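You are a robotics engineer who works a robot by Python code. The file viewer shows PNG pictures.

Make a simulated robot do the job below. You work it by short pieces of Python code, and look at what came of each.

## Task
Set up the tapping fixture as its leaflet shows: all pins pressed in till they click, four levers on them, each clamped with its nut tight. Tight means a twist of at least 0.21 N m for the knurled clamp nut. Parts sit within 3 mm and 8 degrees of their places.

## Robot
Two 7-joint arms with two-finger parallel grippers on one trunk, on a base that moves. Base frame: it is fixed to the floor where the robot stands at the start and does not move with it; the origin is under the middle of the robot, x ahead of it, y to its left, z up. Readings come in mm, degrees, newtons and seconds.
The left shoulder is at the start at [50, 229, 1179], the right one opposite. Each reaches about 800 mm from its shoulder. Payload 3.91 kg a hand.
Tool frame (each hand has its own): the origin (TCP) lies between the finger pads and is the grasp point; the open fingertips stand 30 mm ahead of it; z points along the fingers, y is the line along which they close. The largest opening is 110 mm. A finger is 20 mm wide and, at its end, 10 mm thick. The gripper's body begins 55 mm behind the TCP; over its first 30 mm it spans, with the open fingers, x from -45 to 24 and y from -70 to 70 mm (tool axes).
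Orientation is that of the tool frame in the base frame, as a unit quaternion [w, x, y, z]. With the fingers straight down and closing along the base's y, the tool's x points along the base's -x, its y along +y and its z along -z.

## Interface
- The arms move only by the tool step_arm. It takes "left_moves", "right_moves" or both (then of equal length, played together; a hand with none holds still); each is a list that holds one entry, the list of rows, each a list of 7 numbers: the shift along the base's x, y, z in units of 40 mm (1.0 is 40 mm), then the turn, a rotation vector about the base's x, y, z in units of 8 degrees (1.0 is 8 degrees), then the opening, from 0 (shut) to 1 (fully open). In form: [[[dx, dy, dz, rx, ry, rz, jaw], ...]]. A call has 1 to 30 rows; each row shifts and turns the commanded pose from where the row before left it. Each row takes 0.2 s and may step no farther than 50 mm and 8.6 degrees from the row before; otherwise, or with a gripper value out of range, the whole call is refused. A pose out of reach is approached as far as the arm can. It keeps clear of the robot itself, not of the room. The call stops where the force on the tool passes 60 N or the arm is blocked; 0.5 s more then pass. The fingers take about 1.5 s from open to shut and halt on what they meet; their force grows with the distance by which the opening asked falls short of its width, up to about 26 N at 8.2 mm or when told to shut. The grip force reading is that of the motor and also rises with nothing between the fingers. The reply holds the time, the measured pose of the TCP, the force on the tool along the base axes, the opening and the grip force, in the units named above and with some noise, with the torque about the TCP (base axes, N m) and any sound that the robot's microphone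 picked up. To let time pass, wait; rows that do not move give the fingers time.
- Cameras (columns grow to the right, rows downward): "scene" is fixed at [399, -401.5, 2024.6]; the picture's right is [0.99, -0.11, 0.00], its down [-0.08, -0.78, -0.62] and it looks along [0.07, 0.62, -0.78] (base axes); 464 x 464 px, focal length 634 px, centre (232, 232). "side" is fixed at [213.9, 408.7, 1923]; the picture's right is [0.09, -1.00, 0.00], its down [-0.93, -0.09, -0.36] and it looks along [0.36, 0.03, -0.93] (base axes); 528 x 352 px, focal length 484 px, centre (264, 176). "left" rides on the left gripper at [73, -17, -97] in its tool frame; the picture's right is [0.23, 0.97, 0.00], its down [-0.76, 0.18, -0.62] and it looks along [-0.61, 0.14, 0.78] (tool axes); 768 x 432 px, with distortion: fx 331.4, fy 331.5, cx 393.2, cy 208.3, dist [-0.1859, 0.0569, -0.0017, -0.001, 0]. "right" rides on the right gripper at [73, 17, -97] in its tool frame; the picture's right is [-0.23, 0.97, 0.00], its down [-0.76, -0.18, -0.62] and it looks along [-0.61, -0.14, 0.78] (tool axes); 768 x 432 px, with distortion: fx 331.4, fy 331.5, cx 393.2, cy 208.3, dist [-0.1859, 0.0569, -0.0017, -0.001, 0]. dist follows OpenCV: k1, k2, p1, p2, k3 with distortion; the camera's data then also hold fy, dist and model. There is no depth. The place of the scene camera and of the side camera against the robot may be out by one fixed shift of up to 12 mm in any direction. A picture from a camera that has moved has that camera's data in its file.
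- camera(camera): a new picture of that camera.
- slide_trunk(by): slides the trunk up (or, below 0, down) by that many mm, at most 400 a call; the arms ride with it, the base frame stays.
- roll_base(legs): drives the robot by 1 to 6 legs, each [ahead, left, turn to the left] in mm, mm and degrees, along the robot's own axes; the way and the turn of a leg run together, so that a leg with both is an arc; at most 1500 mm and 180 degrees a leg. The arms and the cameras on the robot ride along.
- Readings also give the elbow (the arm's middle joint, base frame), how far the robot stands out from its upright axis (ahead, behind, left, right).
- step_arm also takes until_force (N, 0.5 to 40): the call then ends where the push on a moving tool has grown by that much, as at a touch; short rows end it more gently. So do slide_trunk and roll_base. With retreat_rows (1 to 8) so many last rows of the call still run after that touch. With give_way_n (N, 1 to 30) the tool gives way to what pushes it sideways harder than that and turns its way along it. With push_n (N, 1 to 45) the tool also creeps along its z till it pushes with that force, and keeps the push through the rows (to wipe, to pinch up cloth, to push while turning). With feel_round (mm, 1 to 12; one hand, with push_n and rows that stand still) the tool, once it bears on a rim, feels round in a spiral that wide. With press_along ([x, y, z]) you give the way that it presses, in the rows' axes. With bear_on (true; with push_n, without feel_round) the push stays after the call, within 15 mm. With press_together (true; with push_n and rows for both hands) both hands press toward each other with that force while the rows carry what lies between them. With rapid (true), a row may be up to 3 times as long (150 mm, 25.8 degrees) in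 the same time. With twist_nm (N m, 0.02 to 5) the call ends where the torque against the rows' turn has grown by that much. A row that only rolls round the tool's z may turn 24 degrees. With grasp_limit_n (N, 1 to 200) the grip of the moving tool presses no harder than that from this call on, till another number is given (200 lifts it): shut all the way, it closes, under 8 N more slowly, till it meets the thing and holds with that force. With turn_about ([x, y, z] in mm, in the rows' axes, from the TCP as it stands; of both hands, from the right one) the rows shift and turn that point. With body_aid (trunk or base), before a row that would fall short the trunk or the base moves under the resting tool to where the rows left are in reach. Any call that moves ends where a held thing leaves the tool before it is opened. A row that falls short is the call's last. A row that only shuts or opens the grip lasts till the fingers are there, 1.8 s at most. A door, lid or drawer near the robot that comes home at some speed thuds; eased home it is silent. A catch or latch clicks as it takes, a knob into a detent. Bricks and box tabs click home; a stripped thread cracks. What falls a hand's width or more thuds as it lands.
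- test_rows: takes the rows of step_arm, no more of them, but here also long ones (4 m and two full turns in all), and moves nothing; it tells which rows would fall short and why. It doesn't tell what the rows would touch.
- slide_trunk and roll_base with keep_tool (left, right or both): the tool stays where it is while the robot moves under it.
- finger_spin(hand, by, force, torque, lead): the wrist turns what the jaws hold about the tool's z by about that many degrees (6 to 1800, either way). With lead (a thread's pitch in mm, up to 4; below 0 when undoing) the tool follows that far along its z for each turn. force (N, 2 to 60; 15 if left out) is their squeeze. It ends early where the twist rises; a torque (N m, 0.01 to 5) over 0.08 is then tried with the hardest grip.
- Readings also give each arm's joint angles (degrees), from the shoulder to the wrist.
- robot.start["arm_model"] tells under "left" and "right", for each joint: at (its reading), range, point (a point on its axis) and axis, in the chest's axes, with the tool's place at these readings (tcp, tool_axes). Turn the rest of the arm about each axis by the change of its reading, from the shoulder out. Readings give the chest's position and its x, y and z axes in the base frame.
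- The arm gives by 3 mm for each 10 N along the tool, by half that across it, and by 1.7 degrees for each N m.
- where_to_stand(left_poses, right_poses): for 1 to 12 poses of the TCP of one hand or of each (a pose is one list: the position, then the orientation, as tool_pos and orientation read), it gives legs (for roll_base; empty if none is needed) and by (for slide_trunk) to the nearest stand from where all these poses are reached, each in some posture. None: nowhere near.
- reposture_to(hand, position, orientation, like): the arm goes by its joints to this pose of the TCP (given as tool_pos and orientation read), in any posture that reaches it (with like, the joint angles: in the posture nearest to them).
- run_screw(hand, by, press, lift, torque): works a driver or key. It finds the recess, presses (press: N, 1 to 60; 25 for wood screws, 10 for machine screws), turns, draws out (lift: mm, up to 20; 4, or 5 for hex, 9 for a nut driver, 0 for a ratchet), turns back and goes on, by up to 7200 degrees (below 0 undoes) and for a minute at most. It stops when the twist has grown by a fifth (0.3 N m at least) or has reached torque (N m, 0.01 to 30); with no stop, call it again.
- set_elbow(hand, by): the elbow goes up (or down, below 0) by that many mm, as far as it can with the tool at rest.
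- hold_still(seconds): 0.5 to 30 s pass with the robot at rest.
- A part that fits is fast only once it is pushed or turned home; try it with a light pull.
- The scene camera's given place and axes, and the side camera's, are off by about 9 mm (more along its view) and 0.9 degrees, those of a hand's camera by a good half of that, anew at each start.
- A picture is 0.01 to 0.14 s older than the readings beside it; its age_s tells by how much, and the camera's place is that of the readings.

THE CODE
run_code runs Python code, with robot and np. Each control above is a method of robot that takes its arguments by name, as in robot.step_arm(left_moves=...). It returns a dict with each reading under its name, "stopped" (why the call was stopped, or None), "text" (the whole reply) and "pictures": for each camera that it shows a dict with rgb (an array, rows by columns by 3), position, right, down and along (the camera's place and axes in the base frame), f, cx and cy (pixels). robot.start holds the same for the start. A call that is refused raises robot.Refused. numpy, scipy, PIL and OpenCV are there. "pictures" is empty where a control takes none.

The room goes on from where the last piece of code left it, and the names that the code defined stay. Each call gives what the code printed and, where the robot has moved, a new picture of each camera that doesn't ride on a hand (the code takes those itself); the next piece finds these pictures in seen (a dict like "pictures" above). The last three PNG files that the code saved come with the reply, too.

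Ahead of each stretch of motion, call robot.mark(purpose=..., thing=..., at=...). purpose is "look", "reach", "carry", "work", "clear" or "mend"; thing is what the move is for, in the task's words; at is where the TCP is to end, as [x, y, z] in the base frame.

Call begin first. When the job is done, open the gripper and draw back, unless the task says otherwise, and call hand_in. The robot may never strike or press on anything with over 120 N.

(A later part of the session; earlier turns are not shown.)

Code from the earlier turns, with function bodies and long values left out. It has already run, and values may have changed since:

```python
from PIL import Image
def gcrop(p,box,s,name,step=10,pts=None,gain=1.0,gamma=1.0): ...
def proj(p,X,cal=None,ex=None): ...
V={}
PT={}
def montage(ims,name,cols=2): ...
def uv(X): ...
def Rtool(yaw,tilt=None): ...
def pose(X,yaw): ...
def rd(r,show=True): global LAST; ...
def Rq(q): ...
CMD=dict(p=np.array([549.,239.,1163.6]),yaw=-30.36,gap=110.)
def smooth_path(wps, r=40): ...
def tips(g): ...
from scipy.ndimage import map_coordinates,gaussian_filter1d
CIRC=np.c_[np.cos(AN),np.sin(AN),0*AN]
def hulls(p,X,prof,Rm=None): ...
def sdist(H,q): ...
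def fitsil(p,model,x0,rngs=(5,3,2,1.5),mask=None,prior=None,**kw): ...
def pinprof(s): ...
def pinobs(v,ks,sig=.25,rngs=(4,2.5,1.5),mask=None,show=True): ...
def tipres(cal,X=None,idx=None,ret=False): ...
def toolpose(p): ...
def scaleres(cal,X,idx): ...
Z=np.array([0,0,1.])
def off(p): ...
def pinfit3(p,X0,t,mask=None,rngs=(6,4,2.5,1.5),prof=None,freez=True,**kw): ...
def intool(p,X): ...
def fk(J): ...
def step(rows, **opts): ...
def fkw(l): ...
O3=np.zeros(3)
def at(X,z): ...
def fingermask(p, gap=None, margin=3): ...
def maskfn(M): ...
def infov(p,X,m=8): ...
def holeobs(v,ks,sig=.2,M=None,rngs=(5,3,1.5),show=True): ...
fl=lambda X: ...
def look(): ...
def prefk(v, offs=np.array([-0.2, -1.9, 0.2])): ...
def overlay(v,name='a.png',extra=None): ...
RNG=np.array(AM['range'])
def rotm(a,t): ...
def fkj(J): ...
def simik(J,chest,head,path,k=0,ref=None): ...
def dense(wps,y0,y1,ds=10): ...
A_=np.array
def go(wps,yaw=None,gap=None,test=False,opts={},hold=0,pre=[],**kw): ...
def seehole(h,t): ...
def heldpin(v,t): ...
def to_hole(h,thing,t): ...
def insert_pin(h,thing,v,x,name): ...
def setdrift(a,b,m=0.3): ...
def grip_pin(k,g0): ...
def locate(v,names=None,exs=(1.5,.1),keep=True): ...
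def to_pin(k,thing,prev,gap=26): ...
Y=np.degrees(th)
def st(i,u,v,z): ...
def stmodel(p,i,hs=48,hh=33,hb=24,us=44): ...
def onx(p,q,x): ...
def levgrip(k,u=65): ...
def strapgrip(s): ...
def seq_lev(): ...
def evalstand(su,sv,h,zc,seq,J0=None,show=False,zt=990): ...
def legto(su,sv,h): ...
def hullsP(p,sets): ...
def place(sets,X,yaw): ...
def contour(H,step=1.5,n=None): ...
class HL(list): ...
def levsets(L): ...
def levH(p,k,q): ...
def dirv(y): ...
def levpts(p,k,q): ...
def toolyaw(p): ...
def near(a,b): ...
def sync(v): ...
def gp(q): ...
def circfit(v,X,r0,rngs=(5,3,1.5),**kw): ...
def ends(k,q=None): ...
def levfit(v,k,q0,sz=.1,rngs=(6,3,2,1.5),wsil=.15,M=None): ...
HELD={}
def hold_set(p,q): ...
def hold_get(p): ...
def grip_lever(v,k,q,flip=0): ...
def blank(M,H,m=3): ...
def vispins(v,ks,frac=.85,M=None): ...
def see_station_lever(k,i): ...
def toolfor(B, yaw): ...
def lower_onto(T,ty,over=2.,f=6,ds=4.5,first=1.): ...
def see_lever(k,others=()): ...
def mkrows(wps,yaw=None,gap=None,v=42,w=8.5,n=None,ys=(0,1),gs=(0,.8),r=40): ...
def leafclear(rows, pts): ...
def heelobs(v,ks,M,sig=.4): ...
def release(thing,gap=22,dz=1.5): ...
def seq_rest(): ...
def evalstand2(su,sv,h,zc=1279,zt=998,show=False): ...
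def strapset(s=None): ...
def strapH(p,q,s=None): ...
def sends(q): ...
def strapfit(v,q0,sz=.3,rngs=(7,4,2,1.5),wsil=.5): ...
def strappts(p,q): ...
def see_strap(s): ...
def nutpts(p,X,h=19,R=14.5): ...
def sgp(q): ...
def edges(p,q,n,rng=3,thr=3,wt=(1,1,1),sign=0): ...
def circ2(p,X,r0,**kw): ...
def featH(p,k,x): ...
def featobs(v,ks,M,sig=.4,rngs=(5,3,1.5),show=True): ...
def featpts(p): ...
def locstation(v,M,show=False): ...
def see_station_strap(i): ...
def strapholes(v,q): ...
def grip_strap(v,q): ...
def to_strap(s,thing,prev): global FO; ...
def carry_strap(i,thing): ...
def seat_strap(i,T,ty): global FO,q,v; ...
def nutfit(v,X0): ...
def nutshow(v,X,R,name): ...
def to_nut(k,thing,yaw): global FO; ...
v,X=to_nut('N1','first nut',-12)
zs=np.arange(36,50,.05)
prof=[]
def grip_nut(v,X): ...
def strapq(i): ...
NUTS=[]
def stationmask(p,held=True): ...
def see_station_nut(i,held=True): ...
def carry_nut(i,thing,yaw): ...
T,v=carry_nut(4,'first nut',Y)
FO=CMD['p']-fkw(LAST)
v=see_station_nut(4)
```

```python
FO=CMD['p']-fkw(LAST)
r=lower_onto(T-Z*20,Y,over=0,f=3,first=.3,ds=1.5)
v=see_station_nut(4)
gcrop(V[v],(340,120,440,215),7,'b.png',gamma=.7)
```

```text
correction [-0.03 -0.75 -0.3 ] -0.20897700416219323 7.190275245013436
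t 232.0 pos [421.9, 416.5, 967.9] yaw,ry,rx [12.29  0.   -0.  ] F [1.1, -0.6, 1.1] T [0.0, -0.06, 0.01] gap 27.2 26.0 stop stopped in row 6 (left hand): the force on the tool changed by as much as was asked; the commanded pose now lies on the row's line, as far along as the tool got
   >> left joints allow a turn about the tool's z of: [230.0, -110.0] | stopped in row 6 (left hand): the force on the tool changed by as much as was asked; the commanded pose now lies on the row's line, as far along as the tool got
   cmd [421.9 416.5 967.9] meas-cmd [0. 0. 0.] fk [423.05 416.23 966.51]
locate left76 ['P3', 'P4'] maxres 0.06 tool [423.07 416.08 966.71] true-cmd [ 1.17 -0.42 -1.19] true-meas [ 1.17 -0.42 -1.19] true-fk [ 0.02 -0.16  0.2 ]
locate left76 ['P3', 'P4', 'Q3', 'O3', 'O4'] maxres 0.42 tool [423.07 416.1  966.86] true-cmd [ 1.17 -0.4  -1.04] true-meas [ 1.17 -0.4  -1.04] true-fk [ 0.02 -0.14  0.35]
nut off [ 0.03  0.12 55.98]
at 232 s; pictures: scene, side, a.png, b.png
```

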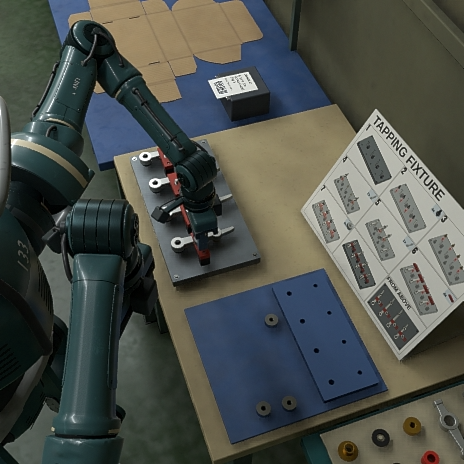

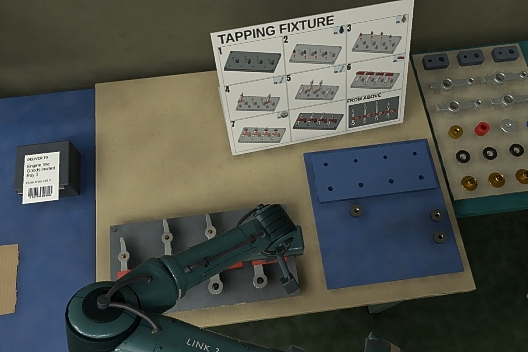

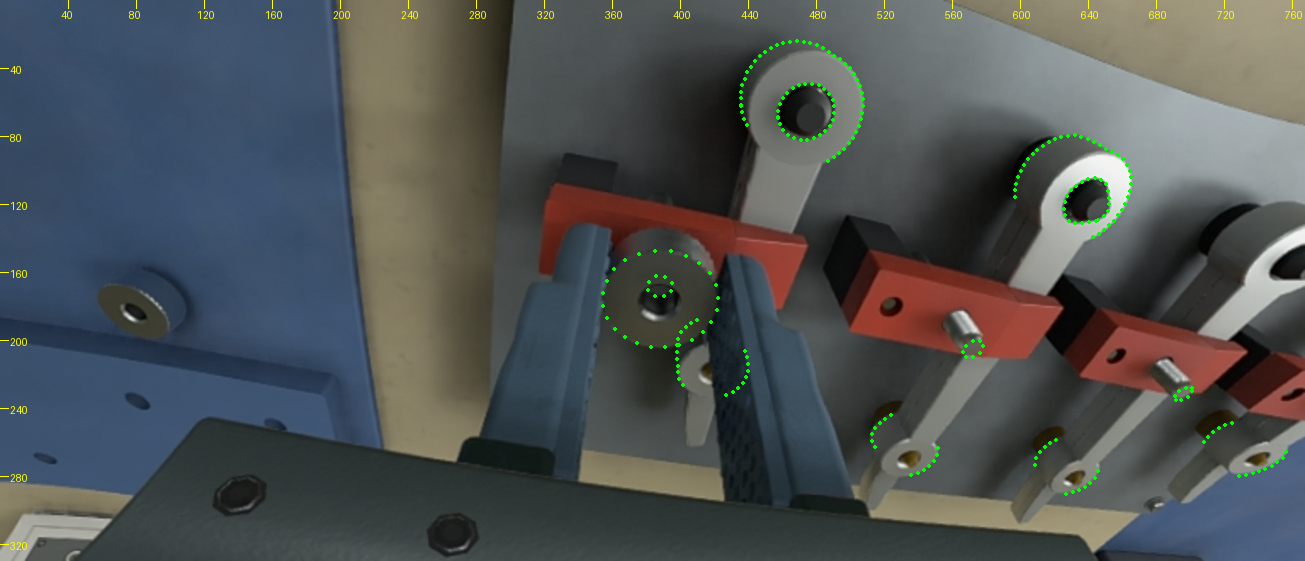

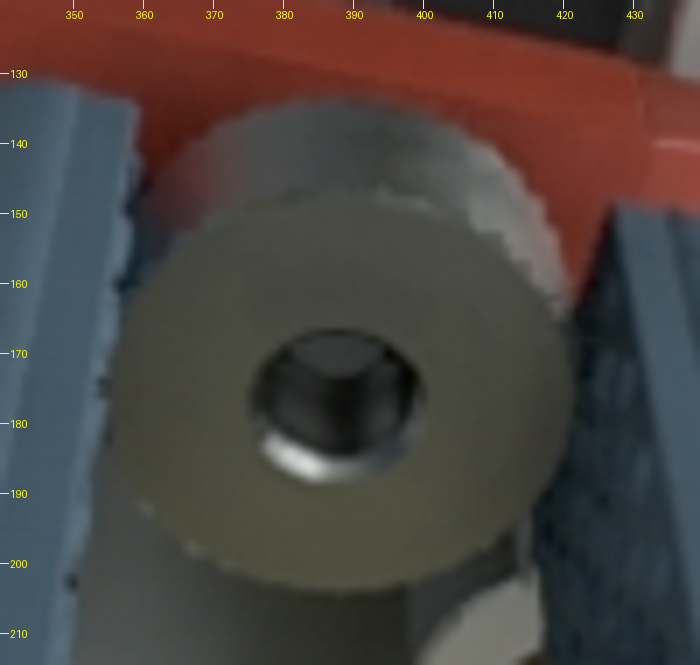

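```python
robot.mark(purpose='work',thing='first nut',at=fl(CMD['p']-Z*3.5))
FO=CMD['p']-fkw(LAST)
def spin(by,**kw):
    r=rd(robot.finger_spin(hand='left',by=by,lead=1.25,**kw))
    CMD['yaw']=(Rq(r['left_orientation'])*Rtool(0).inv()).as_euler('zyx',degrees=True)[0]; CMD['gap']=r['left_finger_gap']; CMD['p']=fkw(r)+FO
    print(r['left_joint angles'],CMD['p']); return r
r=spin(360,force=15,torque=.3)
v=see_station_nut(4)
gcrop(V[v],(340,120,440,215),7,'b.png',gamma=.7)
```

```text
t 244.3 pos [423.7, 417.3, 966.1] yaw,ry,rx [-167.48   -0.08    0.35] F [0.2, -0.9, 0.1] T [-0.01, 0.0, 0.03] gap 42.4 0.1 stop None
   >> fingers rolled: 360.0 | strokes: 3
[27.9, 107.4, -67.7, 129.8, 76.0, -51.2, -111.3] [423.93 416.52 965.81]
locate left77 ['P3'] maxres 0.07 tool [424.56 416.67 965.3 ] true-cmd [ 0.63  0.15 -0.51] true-meas [ 0.86 -0.63 -0.8 ] true-fk [ 0.65  0.02 -0.15]
locate left77 ['P3', 'O3', 'Q4'] maxres 0.35 tool [424.32 416.53 965.31] true-cmd [ 0.4   0.01 -0.5 ] true-meas [ 0.62 -0.77 -0.79] true-fk [ 0.41 -0.13 -0.15]
nut off [-0.83 -0.12 54.42]
at 244 s; pictures: scene, side, a.png, b.png
```

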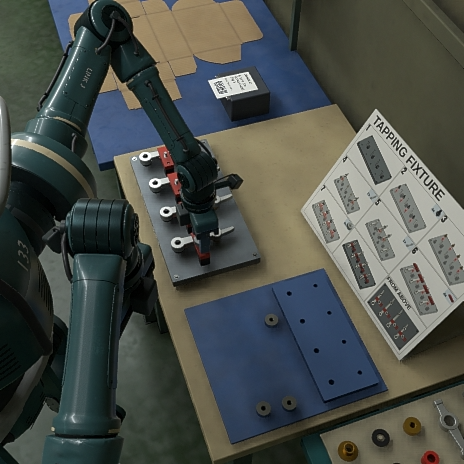

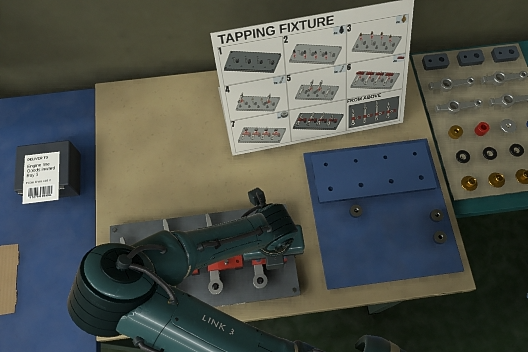

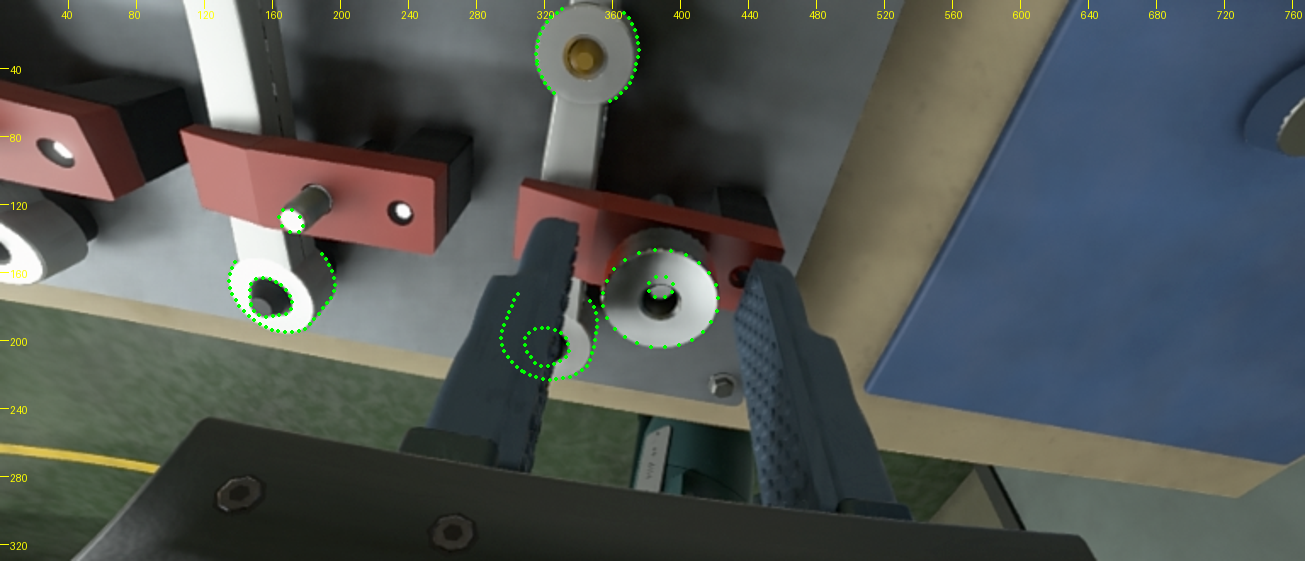

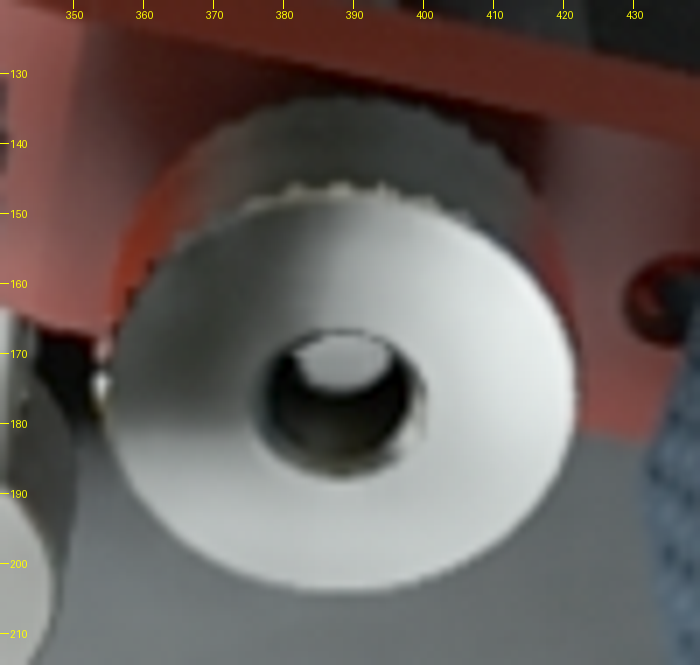

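```python
r=spin(1440,force=15,torque=.3); print(r['text'])
v=see_station_nut(4)
gcrop(V[v],(340,120,440,215),7,'b.png',gamma=.7)
```

```text
t 301.8 pos [423.7, 415.9, 961.6] yaw,ry,rx [140.38  -0.84   0.31] F [-0.5, -0.4, -0.5] T [0.01, -0.01, -0.02] gap 42.4 0.0 stop None
   >> fingers rolled: 1301.0 | strokes: 10
[-10.9, 117.9, -41.5, 130.0, 76.7, -32.4, -155.3] [423.5  415.75 961.7 ]
time: 301.8
left_tool_pos: [423.7, 415.9, 961.6]
left_orientation: [-0.005, 0.941, -0.339, 0.006]
left_contact_force: [-0.5, -0.4, -0.5]
left_mean force: [-0.03, 0.11, -0.03]
left_torque: [0.01, -0.01, -0.02]
left_finger_gap: 42.4
left_grasp_force: 0.0
left_joint angles: [-10.9, 117.9, -41.5, 130.0, 76.7, -32.4, -155.3]
left_elbow: [331.7, 543.0, 1406.7]
right_tool_pos: [305.8, 23.1, 1311.5]
right_orientation: [0.001, 0.216, 0.976, 0.0]
right_contact_force: [0.0, -0.1, 0.3]
right_mean force: [0.3, -0.04, -0.2]
right_torque: [0.01, 0.02, -0.01]
right_finger_gap: 110.0
right_grasp_force: 0.1
right_joint angles: [105.5, 5.7, -61.6, 103.0, -66.2, 114.1, -73.6]
right_elbow: [247.0, -241.8, 1371.1]
trunk travel left (down, up): [-499.0, 4.0]
robot x, y, heading: [34.7, 122.5, -24.8]
stands out: [410.0, 295.0, 577.0, 305.0]
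chest position: [35.8, 122.4, 1278.6]
chest axes: [[0.9066, -0.4221, 0.0002], [0.4221, 0.9066, -0.0001], [-0.0001, 0.0002, 1.0]]
fingers rolled: 1301.0
strokes: 10
locate left78 ['P4'] maxres 0.03 tool [423.82 415.86 961.49] true-cmd [ 0.32  0.1  -0.22] true-meas [ 0.12 -0.04 -0.11] true-fk [ 0.34 -0.03  0.14]
locate left78 ['P4', 'Q3', 'Q4', 'O4'] maxres 0.23 tool [424.08 415.71 961.76] true-cmd [ 0.57 -0.04  0.06] true-meas [ 0.38 -0.19  0.16] true-fk [ 0.59 -0.17  0.42]
nut off [-0.82  0.03 50.87]
at 302 s; pictures: scene, side, a.png, b.png
```

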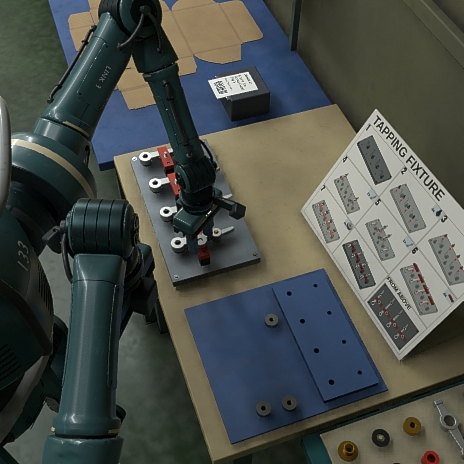

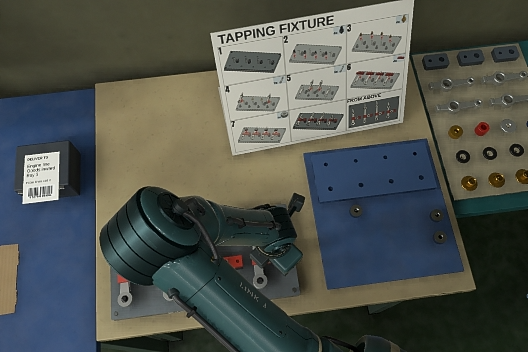

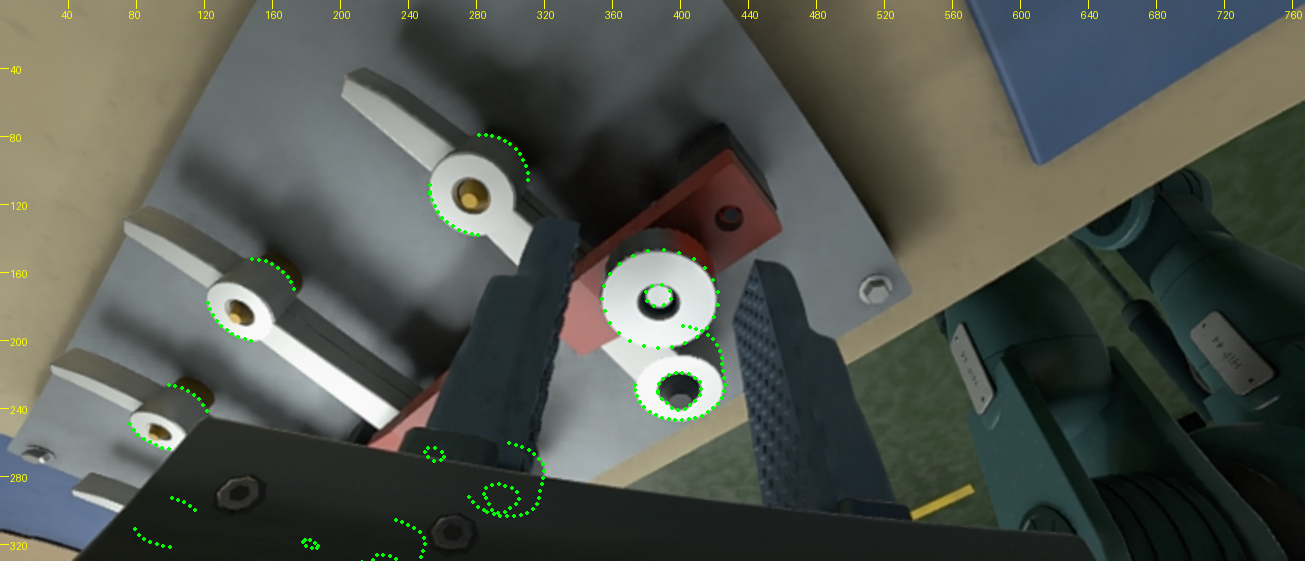

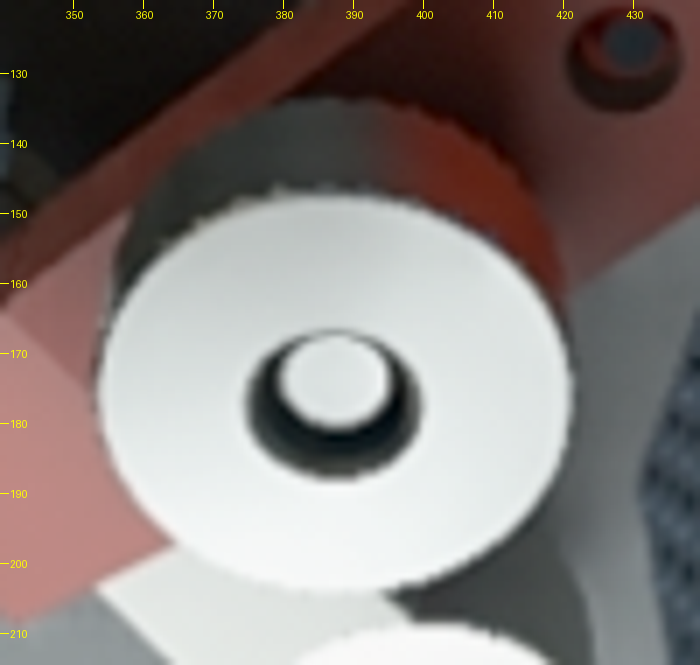

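```python
print({k:r[k] for k in r if k not in('pictures','text') and not k.startswith(('left','right'))})
r=spin(720,force=15,torque=.3); print(r['text'][-400:])
v=see_station_nut(4)
gcrop(V[v],(340,120,440,215),7,'b.png',gamma=.7)
```

```text
{'stopped': None, 'time': 301.8, 'trunk travel left (down, up)': [-499.0, 4.0], 'robot x, y, heading': [34.7, 122.5, -24.8], 'stands out': [410.0, 295.0, 577.0, 305.0], 'chest position': [35.8, 122.4, 1278.6], 'chest axes': [[0.9066, -0.4221, 0.0002], [0.4221, 0.9066, -0.0001], [-0.0001, 0.0002, 1.0]], 'fingers rolled': 1301.0, 'strokes': 10}
t 323.7 pos [423.0, 416.4, 961.8] yaw,ry,rx [-112.59   -0.51    0.06] F [-0.5, 0.4, 0.1] T [-0.04, 0.01, 0.02] gap 41.0 0.2 stop the twist at the wrist rose to the torque asked for
   >> fingers rolled: 190.0 | strokes: 5 | stopped: the twist at the wrist rose to the torque asked for
[-31.1, 133.0, -34.6, 129.9, 74.4, -13.2, -36.7] [422.95 415.12 961.33]
103.0, -66.2, 114.1, -73.6]
right_elbow: [247.0, -241.8, 1371.1]
trunk travel left (down, up): [-499.0, 4.0]
robot x, y, heading: [34.7, 122.5, -24.8]
stands out: [410.0, 295.0, 531.0, 305.0]
chest position: [36.0, 122.2, 1278.6]
chest axes: [[0.9066, -0.4221, 0.0], [0.4221, 0.9066, 0.0], [0.0, 0.0, 1.0]]
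fingers rolled: 190.0
strokes: 5
stopped: the twist at the wrist rose to the torque asked for
locate left79 ['P4'] maxres 0.04 tool [423.29 415.54 961.02] true-cmd [ 0.34  0.42 -0.31] true-meas [ 0.29 -0.86 -0.78] true-fk [0.36 0.28 0.04]
locate left79 ['P4', 'Q4', 'O4'] maxres 0.31 tool [423.26 415.46 961.18] true-cmd [ 0.31  0.34 -0.15] true-meas [ 0.26 -0.94 -0.62] true-fk [0.32 0.2  0.2 ]
nut off [-1.33 -1.87 50.29]
at 324 s; pictures: scene, side, a.png, b.png
```

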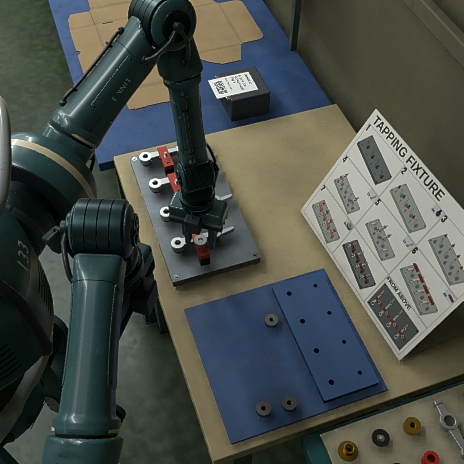

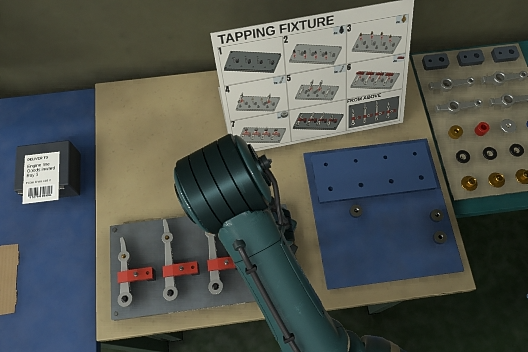

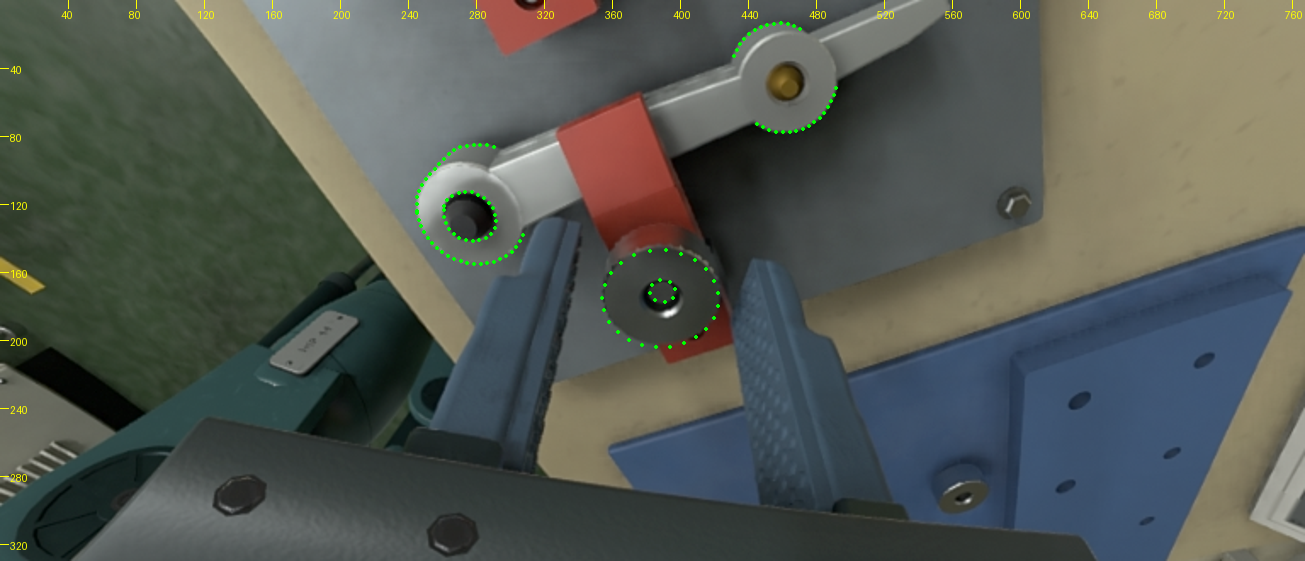

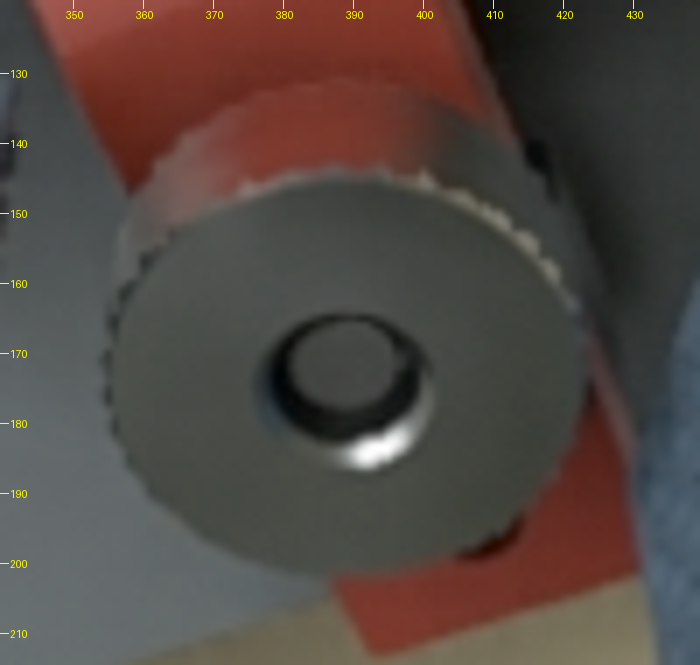

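```python
d=(st(4,44,-28,0)-CMD['p'])*[1,1,0]; print(d)
r=step([(d,0,34),(O3,0,0),(O3,0,0),(O3,0,0)]); va=look()
r=step([(O3,-.5,0)]*3+[(O3,0,0)]*2,twist_nm=.28); vb=look()
print(r['left_joint angles'])
```

```text
[ 0.86  1.03 -0.  ]
t 324.8 pos [424.4, 417.9, 962.3] yaw,ry,rx [-112.75   -0.29    0.19] F [-1.2, 2.0, 0.4] T [0.11, 0.06, -0.04] gap 25.9 26.4 stop None
   >> left joints allow a turn about the tool's z of: [270.0, -220.0]
   cmd [424.12 416.49 961.18] meas-cmd [0.28 1.41 1.12] fk [423.22 417.18 961.64]
t 326.0 pos [424.5, 417.9, 962.3] yaw,ry,rx [-113.26   -0.25    0.03] F [-1.1, 1.2, -0.1] T [-0.16, -0.01, -0.1] gap 25.9 25.4 stop stopped in row 4 (left hand): the torque grew by the amount asked; the commanded pose is now the measured one
   >> left joints allow a turn about the tool's z of: [280.0, -220.0] | stopped in row 4 (left hand): the torque grew by the amount asked; the commanded pose is now the measured one
   cmd [424.5 417.9 962.3] meas-cmd [0. 0. 0.] fk [423.61 416.04 962.  ]
[-31.9, 134.2, -34.7, 129.7, 76.0, -11.7, -38.3]
at 326 s; pictures: scene, side
```

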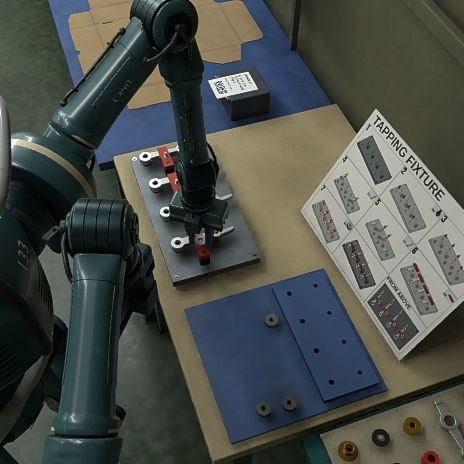

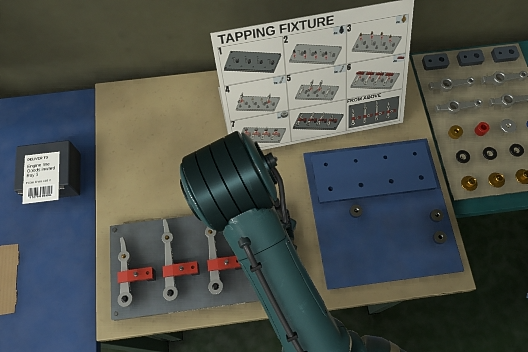

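```python
NUTS.append(4); CMD['yaw']=-113.26
def simnow(wps,yaw):
    c=A_(LAST['chest position']);h=np.degrees(np.arctan2(LAST['chest axes'][0][1],LAST['chest axes'][0][0]))
    J=A_(LAST['left_joint angles']);cur=CMD['p'];y=CMD['yaw']
    for X,yy in zip(wps,yaw):
        o=simik(J,c,h,dense([cur,at(cur,1000),at(X,1000),X],y,yy,15)); J=o[-1,:7];cur=X;y=yy
        print('sim',o[-1].round(0),np.minimum(o[:,:7]-RNG[:,0],RNG[:,1]-o[:,:7]).min(0).round(0))
simnow([PT['N2']+Z*18,st(3,44,-28,80)],[-20,Y])
release('first nut',40,0)
v,X=to_nut('N2','second nut',-20)
```

```text
sim [ -65.  162.   -2.  101.  156.  -15.   12. 1385.] [  1. -15. 110.  13.   8.  92. 117.]
sim [ -23.  133.  -56.  124.  149.   -6.    1. 1458.] [  4. -15.  89.  17.   6.  94. 157.]
t 326.5 pos [424.5, 417.8, 962.3] yaw,ry,rx [-113.26   -0.25    0.03] F [0.7, 0.3, 0.2] T [-0.01, 0.03, -0.01] gap 40.1 0.1 stop None
   >> left joints allow a turn about the tool's z of: [280.0, -220.0]
   cmd [424.5 417.9 962.3] meas-cmd [ 0.  -0.1  0. ] fk [423.36 416.5  961.91]
t 330.0 pos [553.5, 237.2, 920.0] yaw,ry,rx [-19.81   0.17   0.38] F [0.0, 0.9, -0.4] T [-0.05, -0.04, -0.02] gap 42.9 0.0 stop None
   >> left joints allow a turn about the tool's z of: [220.0, -130.0]
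   cmd [551.73 237.67 919.49] meas-cmd [ 1.77 -0.47  0.51] J [-66.6, 141.2, 18.3, 101.2, 105.8, -33.5, 46.8]
nut fit [ 0.3  -1.82  0.04] 127 0.24
nut in tool [ 1.49 -0.57 28.84]
at 330 s; pictures: scene, side, c.png
```

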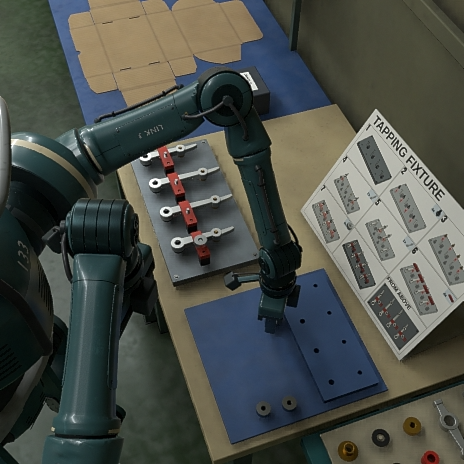

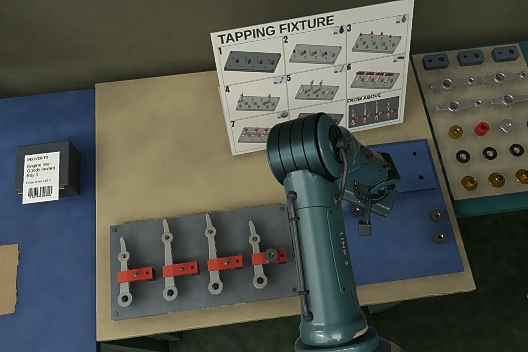

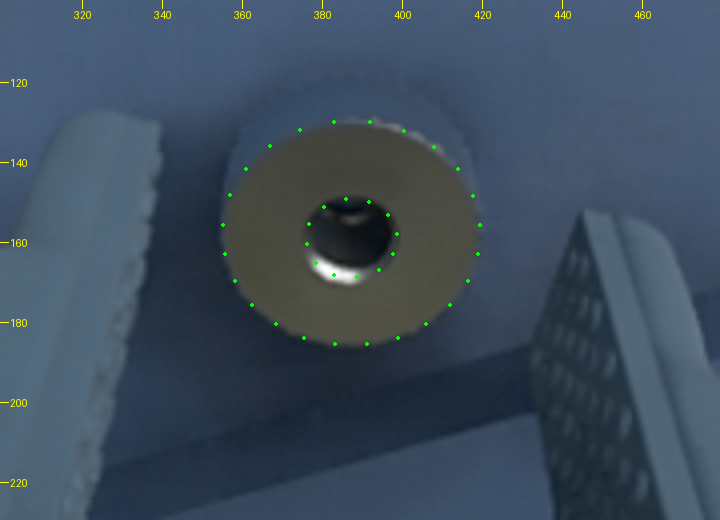

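```python
tx=robot.test_rows(left_moves=[[[0,0,-.3,0,0,0,.35]]])['text']; print(tx); assert 'every row' in tx
v=grip_nut(v,X); FO=A_([.3,0,0])
simnow([st(3,44,-28,80)],[Y])
T,v=carry_nut(3,'second nut',Y)
```

```text
every row is in reach
t 331.5 pos [550.1, 237.7, 910.9] yaw,ry,rx [-19.81   0.17   0.38] F [0.4, 0.9, 1.6] T [0.01, 0.01, 0.04] gap 27.0 25.7 stop None
   >> left joints allow a turn about the tool's z of: [210.0, -120.0]
   cmd [552.1  235.42 909.49] meas-cmd [-2.    2.28  1.41] fk [550.82 237.59 910.35]
nut fit [-0.3   0.75  0.12] 90 0.19
held [-0.53  0.11 18.66]
sim [ -10.  128.  -60.  124.  108.  -14.   38. 1451.] [  2.   1.  85.  17.  48.  80. 121.]
t 334.3 pos [404.9, 510.0, 981.2] yaw,ry,rx [12.52  0.14  0.22] F [0.6, 0.6, -0.3] T [0.0, -0.02, 0.02] gap 27.0 26.0 stop None
   >> left joints allow a turn about the tool's z of: [210.0, -180.0]
   cmd [403.43 506.07 982.26] meas-cmd [ 1.47  3.93 -1.06] J [2.0, 126.0, -65.3, 124.1, 102.7, -22.5, 39.3]
locate left84 ['P1', 'P2', 'P3'] maxres 0.68 tool [404.06 509.8  980.76] true-cmd [ 0.63  3.72 -1.5 ] true-meas [-0.84 -0.2  -0.44] true-fk [0.32 0.21 0.07]
locate left84 ['P1', 'P2', 'P3', 'O1', 'Q2', 'O2', 'Q3', 'O3', 'Q4'] maxres 1.45 tool [404.04 509.81 980.94] true-cmd [ 0.61  3.74 -1.32] true-meas [-0.86 -0.19 -0.26] true-fk [0.3  0.23 0.26]
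nut off [ 1.36  3.57 70.68]
at 334 s; pictures: scene, side, b.png, a.png
```

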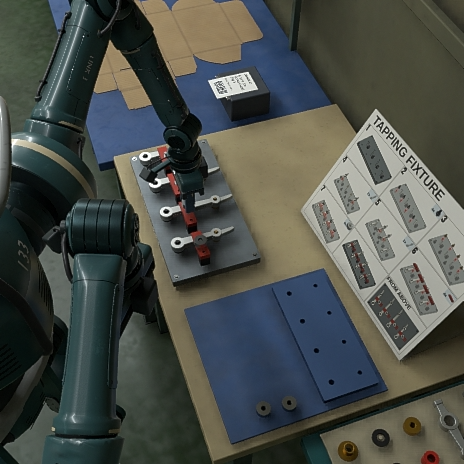

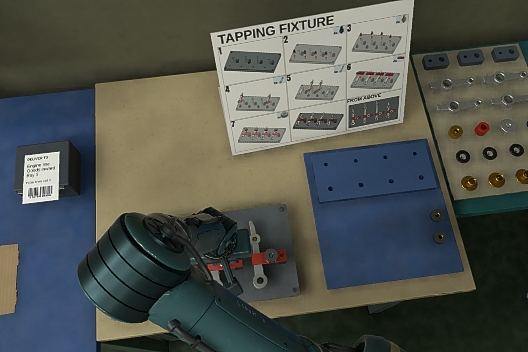

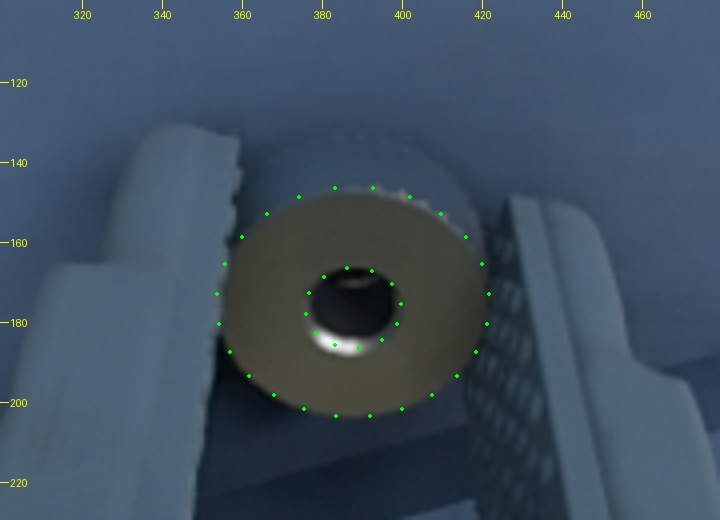

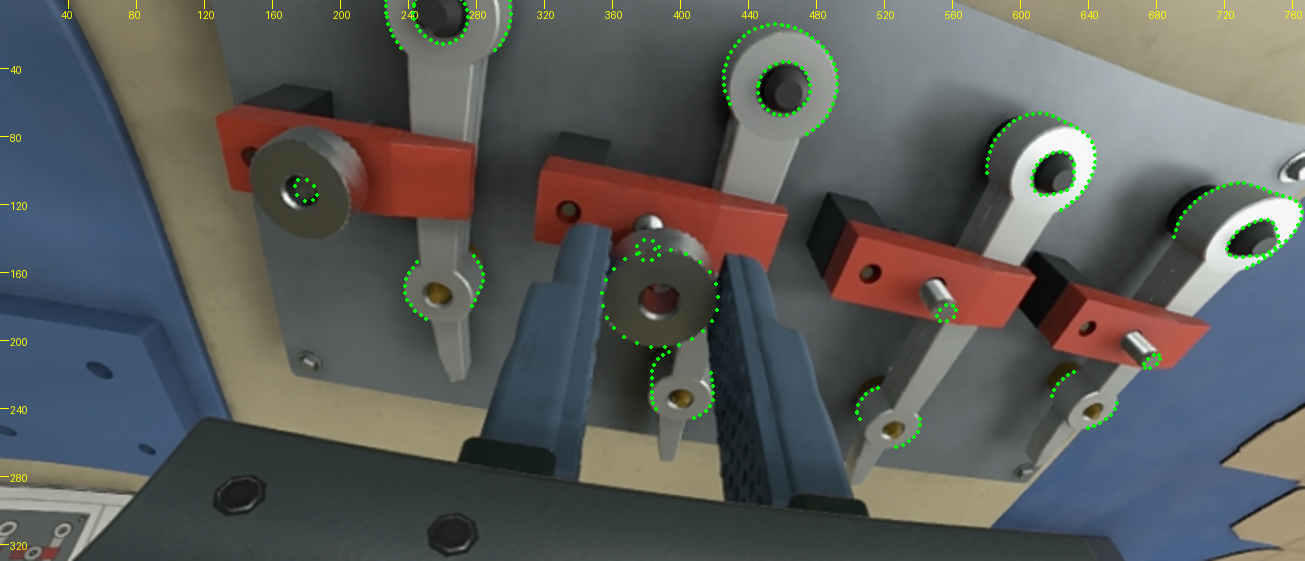

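```python
def seat_nut(i,T):
    global FO,v
    d=T-CMD['p']
    if np.linalg.norm(d[:2])>1.8:
        FO=CMD['p']-fkw(LAST); d*=.88; d[2]=min(-.5,T[2]-4.3-CMD['p'][2]); step([(d,0,0)]); see_station_nut(i)
    FO=CMD['p']-fkw(LAST)
    r=lower_onto(T-Z*20.5,CMD['yaw'],over=0,f=3.5,first=.5,ds=2.2)
    v=see_station_nut(i); gcrop(V[v],(340,120,440,215),4,'b.png',gamma=.7)
    return uv(hold_get(V[v])[:3]-st(i,44,-28,0))
o=seat_nut(3,T)
```

```text
t 334.8 pos [404.1, 506.1, 977.0] yaw,ry,rx [12.52  0.25  0.2 ] F [-0.8, 0.0, 0.3] T [-0.01, -0.01, -0.02] gap 27.0 26.0 stop None
   >> left joints allow a turn about the tool's z of: [210.0, -180.0]
   cmd [403.5  506.52 977.96] meas-cmd [ 0.6  -0.42 -0.96] fk [403.26 506.11 977.25]
locate left85 ['P1', 'P2', 'P3'] maxres 0.56 tool [403.73 506.02 977.25] true-cmd [ 0.23 -0.5  -0.71] true-meas [-0.37 -0.08  0.25] true-fk [ 0.47 -0.09  0.  ]
locate left85 ['P1', 'P2', 'P3', 'O1', 'Q2', 'O2', 'Q3', 'O3', 'Q4'] maxres 1.69 tool [403.68 506.01 977.55] true-cmd [ 0.18 -0.52 -0.42] true-meas [-0.42 -0.09  0.55] true-fk [ 0.42 -0.1   0.3 ]
nut off [ 0.18 -0.03 67.28]
correction [-0.23  0.12 -0.5 ] 0.0 15.282910846958657
t 336.7 pos [402.2, 505.5, 968.7] yaw,ry,rx [12.52  0.25  0.2 ] F [-0.5, 0.8, 0.5] T [0.02, 0.0, -0.02] gap 26.9 25.9 stop stopped in row 7 (left hand): the force on the tool changed by as much as was asked; the commanded pose now lies on the row's line, as far along as the tool got
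   >> left joints allow a turn about the tool's z of: [220.0, -180.0] | stopped in row 7 (left hand): the force on the tool changed by as much as was asked; the commanded pose now lies on the row's line, as far along as the tool got
   cmd [402.2 505.5 968.7] meas-cmd [0. 0. 0.] fk [402.44 505.59 967.5 ]
locate left86 ['P2', 'P3'] maxres 0.65 tool [402.63 505.85 967.47] true-cmd [ 0.43  0.35 -1.23] true-meas [ 0.43  0.35 -1.23] true-fk [ 0.19  0.27 -0.02]
locate left86 ['P2', 'P3', 'Q2', 'O2', 'Q3', 'O3', 'Q4'] maxres 1.57 tool [402.58 505.76 967.86] true-cmd [ 0.38  0.26 -0.84] true-meas [ 0.38  0.26 -0.84] true-fk [0.14 0.18 0.37]
nut off [-0.93 -0.03 57.6 ]
at 337 s; pictures: scene, side, a.png, b.png
```

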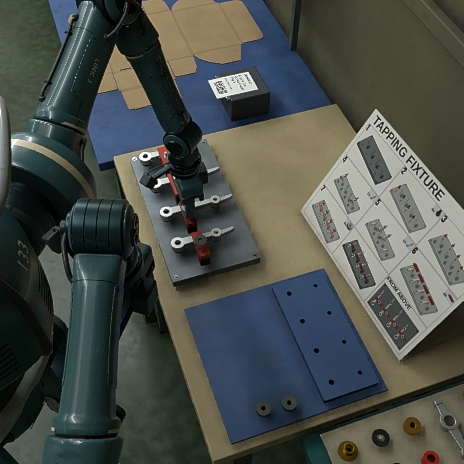

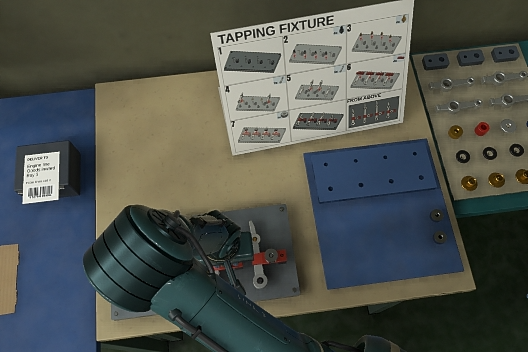

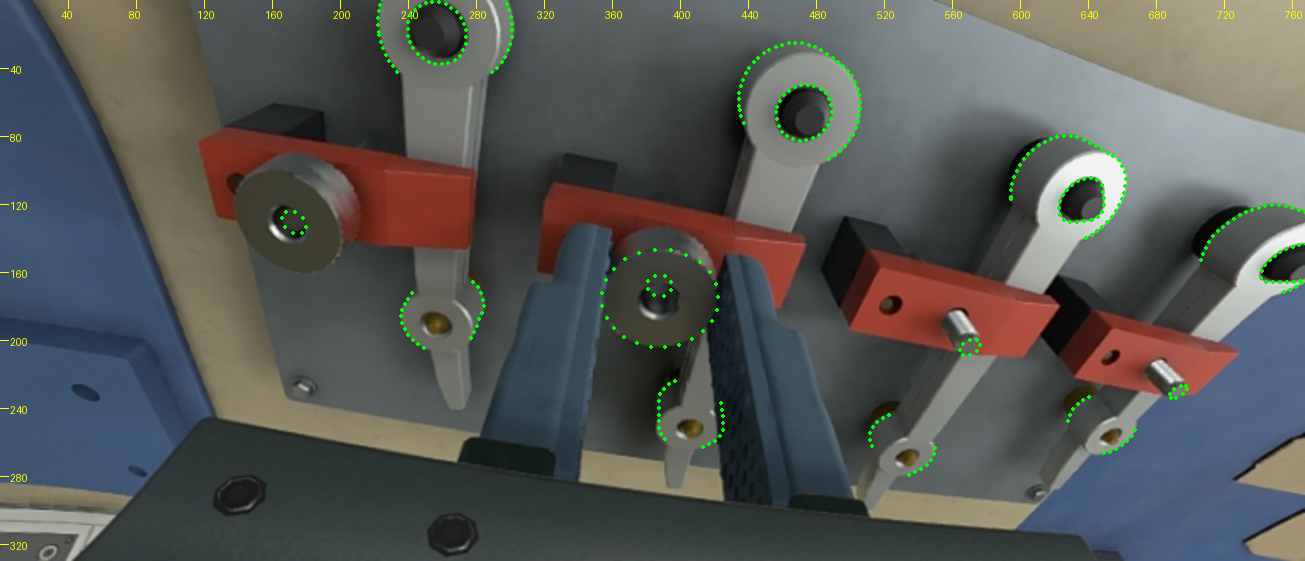

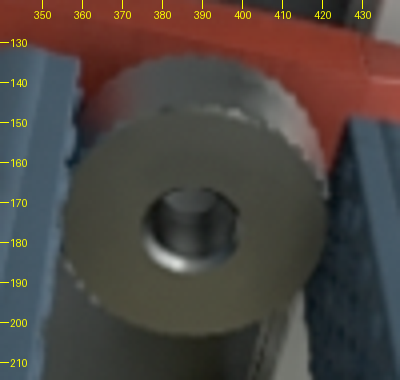

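```python
robot.mark(purpose='work',thing='second nut',at=fl(CMD['p']-Z*5.5))
FO=CMD['p']-fkw(LAST)
r=spin(1800,force=15,torque=.3)
v=see_station_nut(3)
gcrop(V[v],(340,120,440,215),5,'b.png',gamma=.7)
```

```text
t 399.1 pos [404.0, 506.8, 963.2] yaw,ry,rx [-34.44   0.55   0.17] F [-0.4, 0.4, -0.6] T [0.04, 0.0, 0.01] gap 42.4 0.0 stop the twist at the wrist rose to the torque asked for
   >> fingers rolled: 1485.0 | strokes: 11 | stopped: the twist at the wrist rose to the torque asked for
[9.8, 120.6, -69.3, 123.3, 92.3, -27.8, -0.4] [403.49 505.75 963.95]
locate left87 ['P3', 'P4'] maxres 0.12 tool [403.72 506.4  964.51] true-cmd [0.24 0.66 0.57] true-meas [-0.28 -0.4   1.31] true-fk [0.38 0.83 0.93]
locate left87 ['P3', 'P4', 'Q2', 'O3', 'Q4', 'O4'] maxres 0.55 tool [403.72 506.24 964.43] true-cmd [0.23 0.5  0.48] true-meas [-0.28 -0.56  1.23] true-fk [0.37 0.67 0.85]
nut off [ 0.13 -0.23 54.16]
at 399 s; pictures: scene, side, a.png, b.png
```

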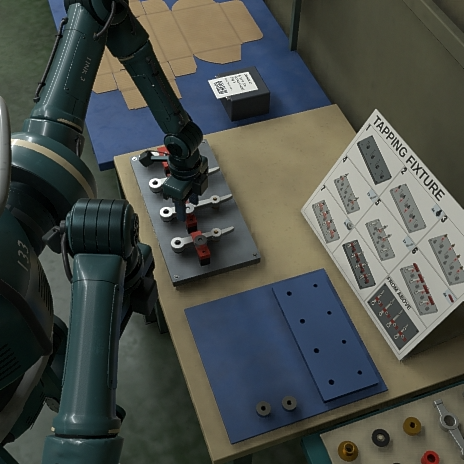

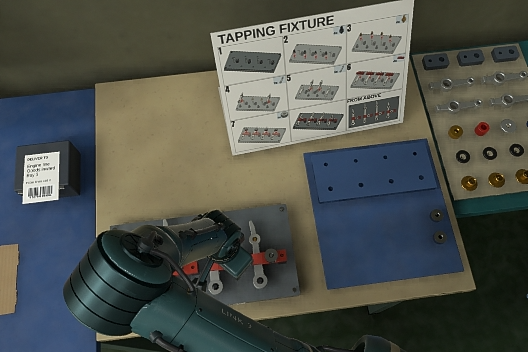

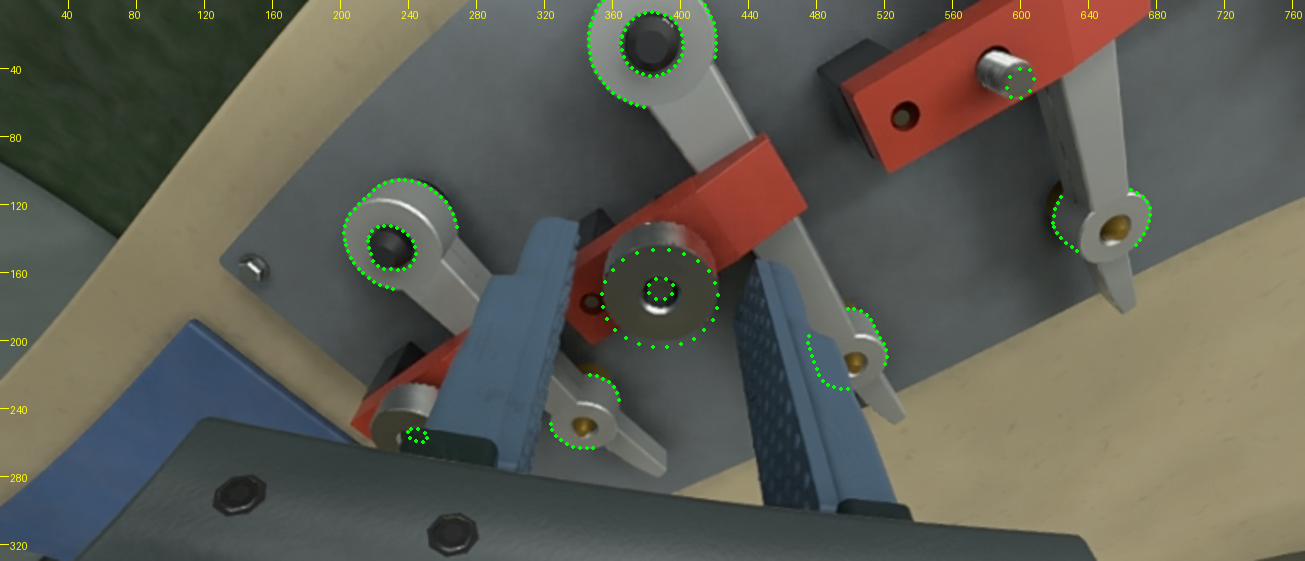

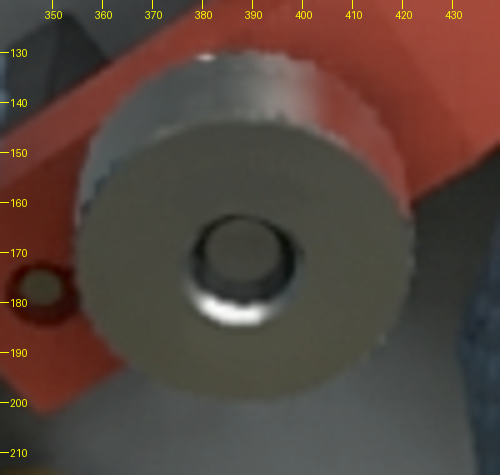

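```python
NUTS.append(3)
v,X=to_nut('N3','third nut',-10)
assert np.linalg.norm(intool(V[v],X)-[0,0,28])<6
v=grip_nut(v,X); FO=A_([.6,.3,0])
T,v=carry_nut(2,'third nut',Y)
```

```text
t 402.8 pos [559.3, 59.1, 917.5] yaw,ry,rx [-9.76  0.57  0.05] F [-0.5, 0.7, -0.1] T [0.0, -0.01, 0.01] gap 42.4 0.0 stop None
   >> left joints allow a turn about the tool's z of: [240.0, -160.0]
   cmd [558.01  58.94 919.49] meas-cmd [ 1.29  0.16 -1.99] J [47.9, 26.4, -55.7, 81.5, 52.1, -94.9, 57.3]
nut fit [-0.19 -1.9   0.12] 128 0.23
nut in tool [ 1.05 -0.17 26.95]
t 404.2 pos [557.1, 58.4, 908.8] yaw,ry,rx [-9.76  0.57  0.05] F [-0.3, 0.0, 0.1] T [-0.01, 0.0, 0.01] gap 26.1 26.1 stop None
   >> left joints allow a turn about the tool's z of: [240.0, -160.0]
   cmd [557.86  56.63 909.49] meas-cmd [-0.76  1.77 -0.69] fk [557.49  58.68 909.64]
nut fit [-0.21  0.69  0.16] 85 0.24
held [ 0.12  0.09 17.95]
t 408.3 pos [384.2, 596.9, 982.3] yaw,ry,rx [12.74  0.23 -0.03] F [-0.8, 0.3, 0.1] T [-0.04, 0.01, 0.0] gap 26.1 26.3 stop None
   >> left joints allow a turn about the tool's z of: [190.0, -200.0]
   cmd [383.86 595.97 981.55] meas-cmd [0.34 0.93 0.75] J [32.1, 125.3, -90.4, 113.0, 108.9, -34.1, 15.0]
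locate left90 ['P1', 'P2'] maxres 0.15 tool [384.17 596.96 981.77] true-cmd [0.31 0.99 0.21] true-meas [-0.03  0.06 -0.53] true-fk [1.21 0.31 0.56]
locate left90 ['P1', 'P2', 'Q1', 'O1', 'Q2', 'O2', 'Q3', 'Q4'] maxres 1.32 tool [384.05 596.91 981.68] true-cmd [0.19 0.94 0.13] true-meas [-0.15  0.01 -0.62] true-fk [1.09 0.26 0.47]
nut off [ 0.28  0.92 72.13]
at 408 s; pictures: scene, side, c.png, b.png, a.png
```

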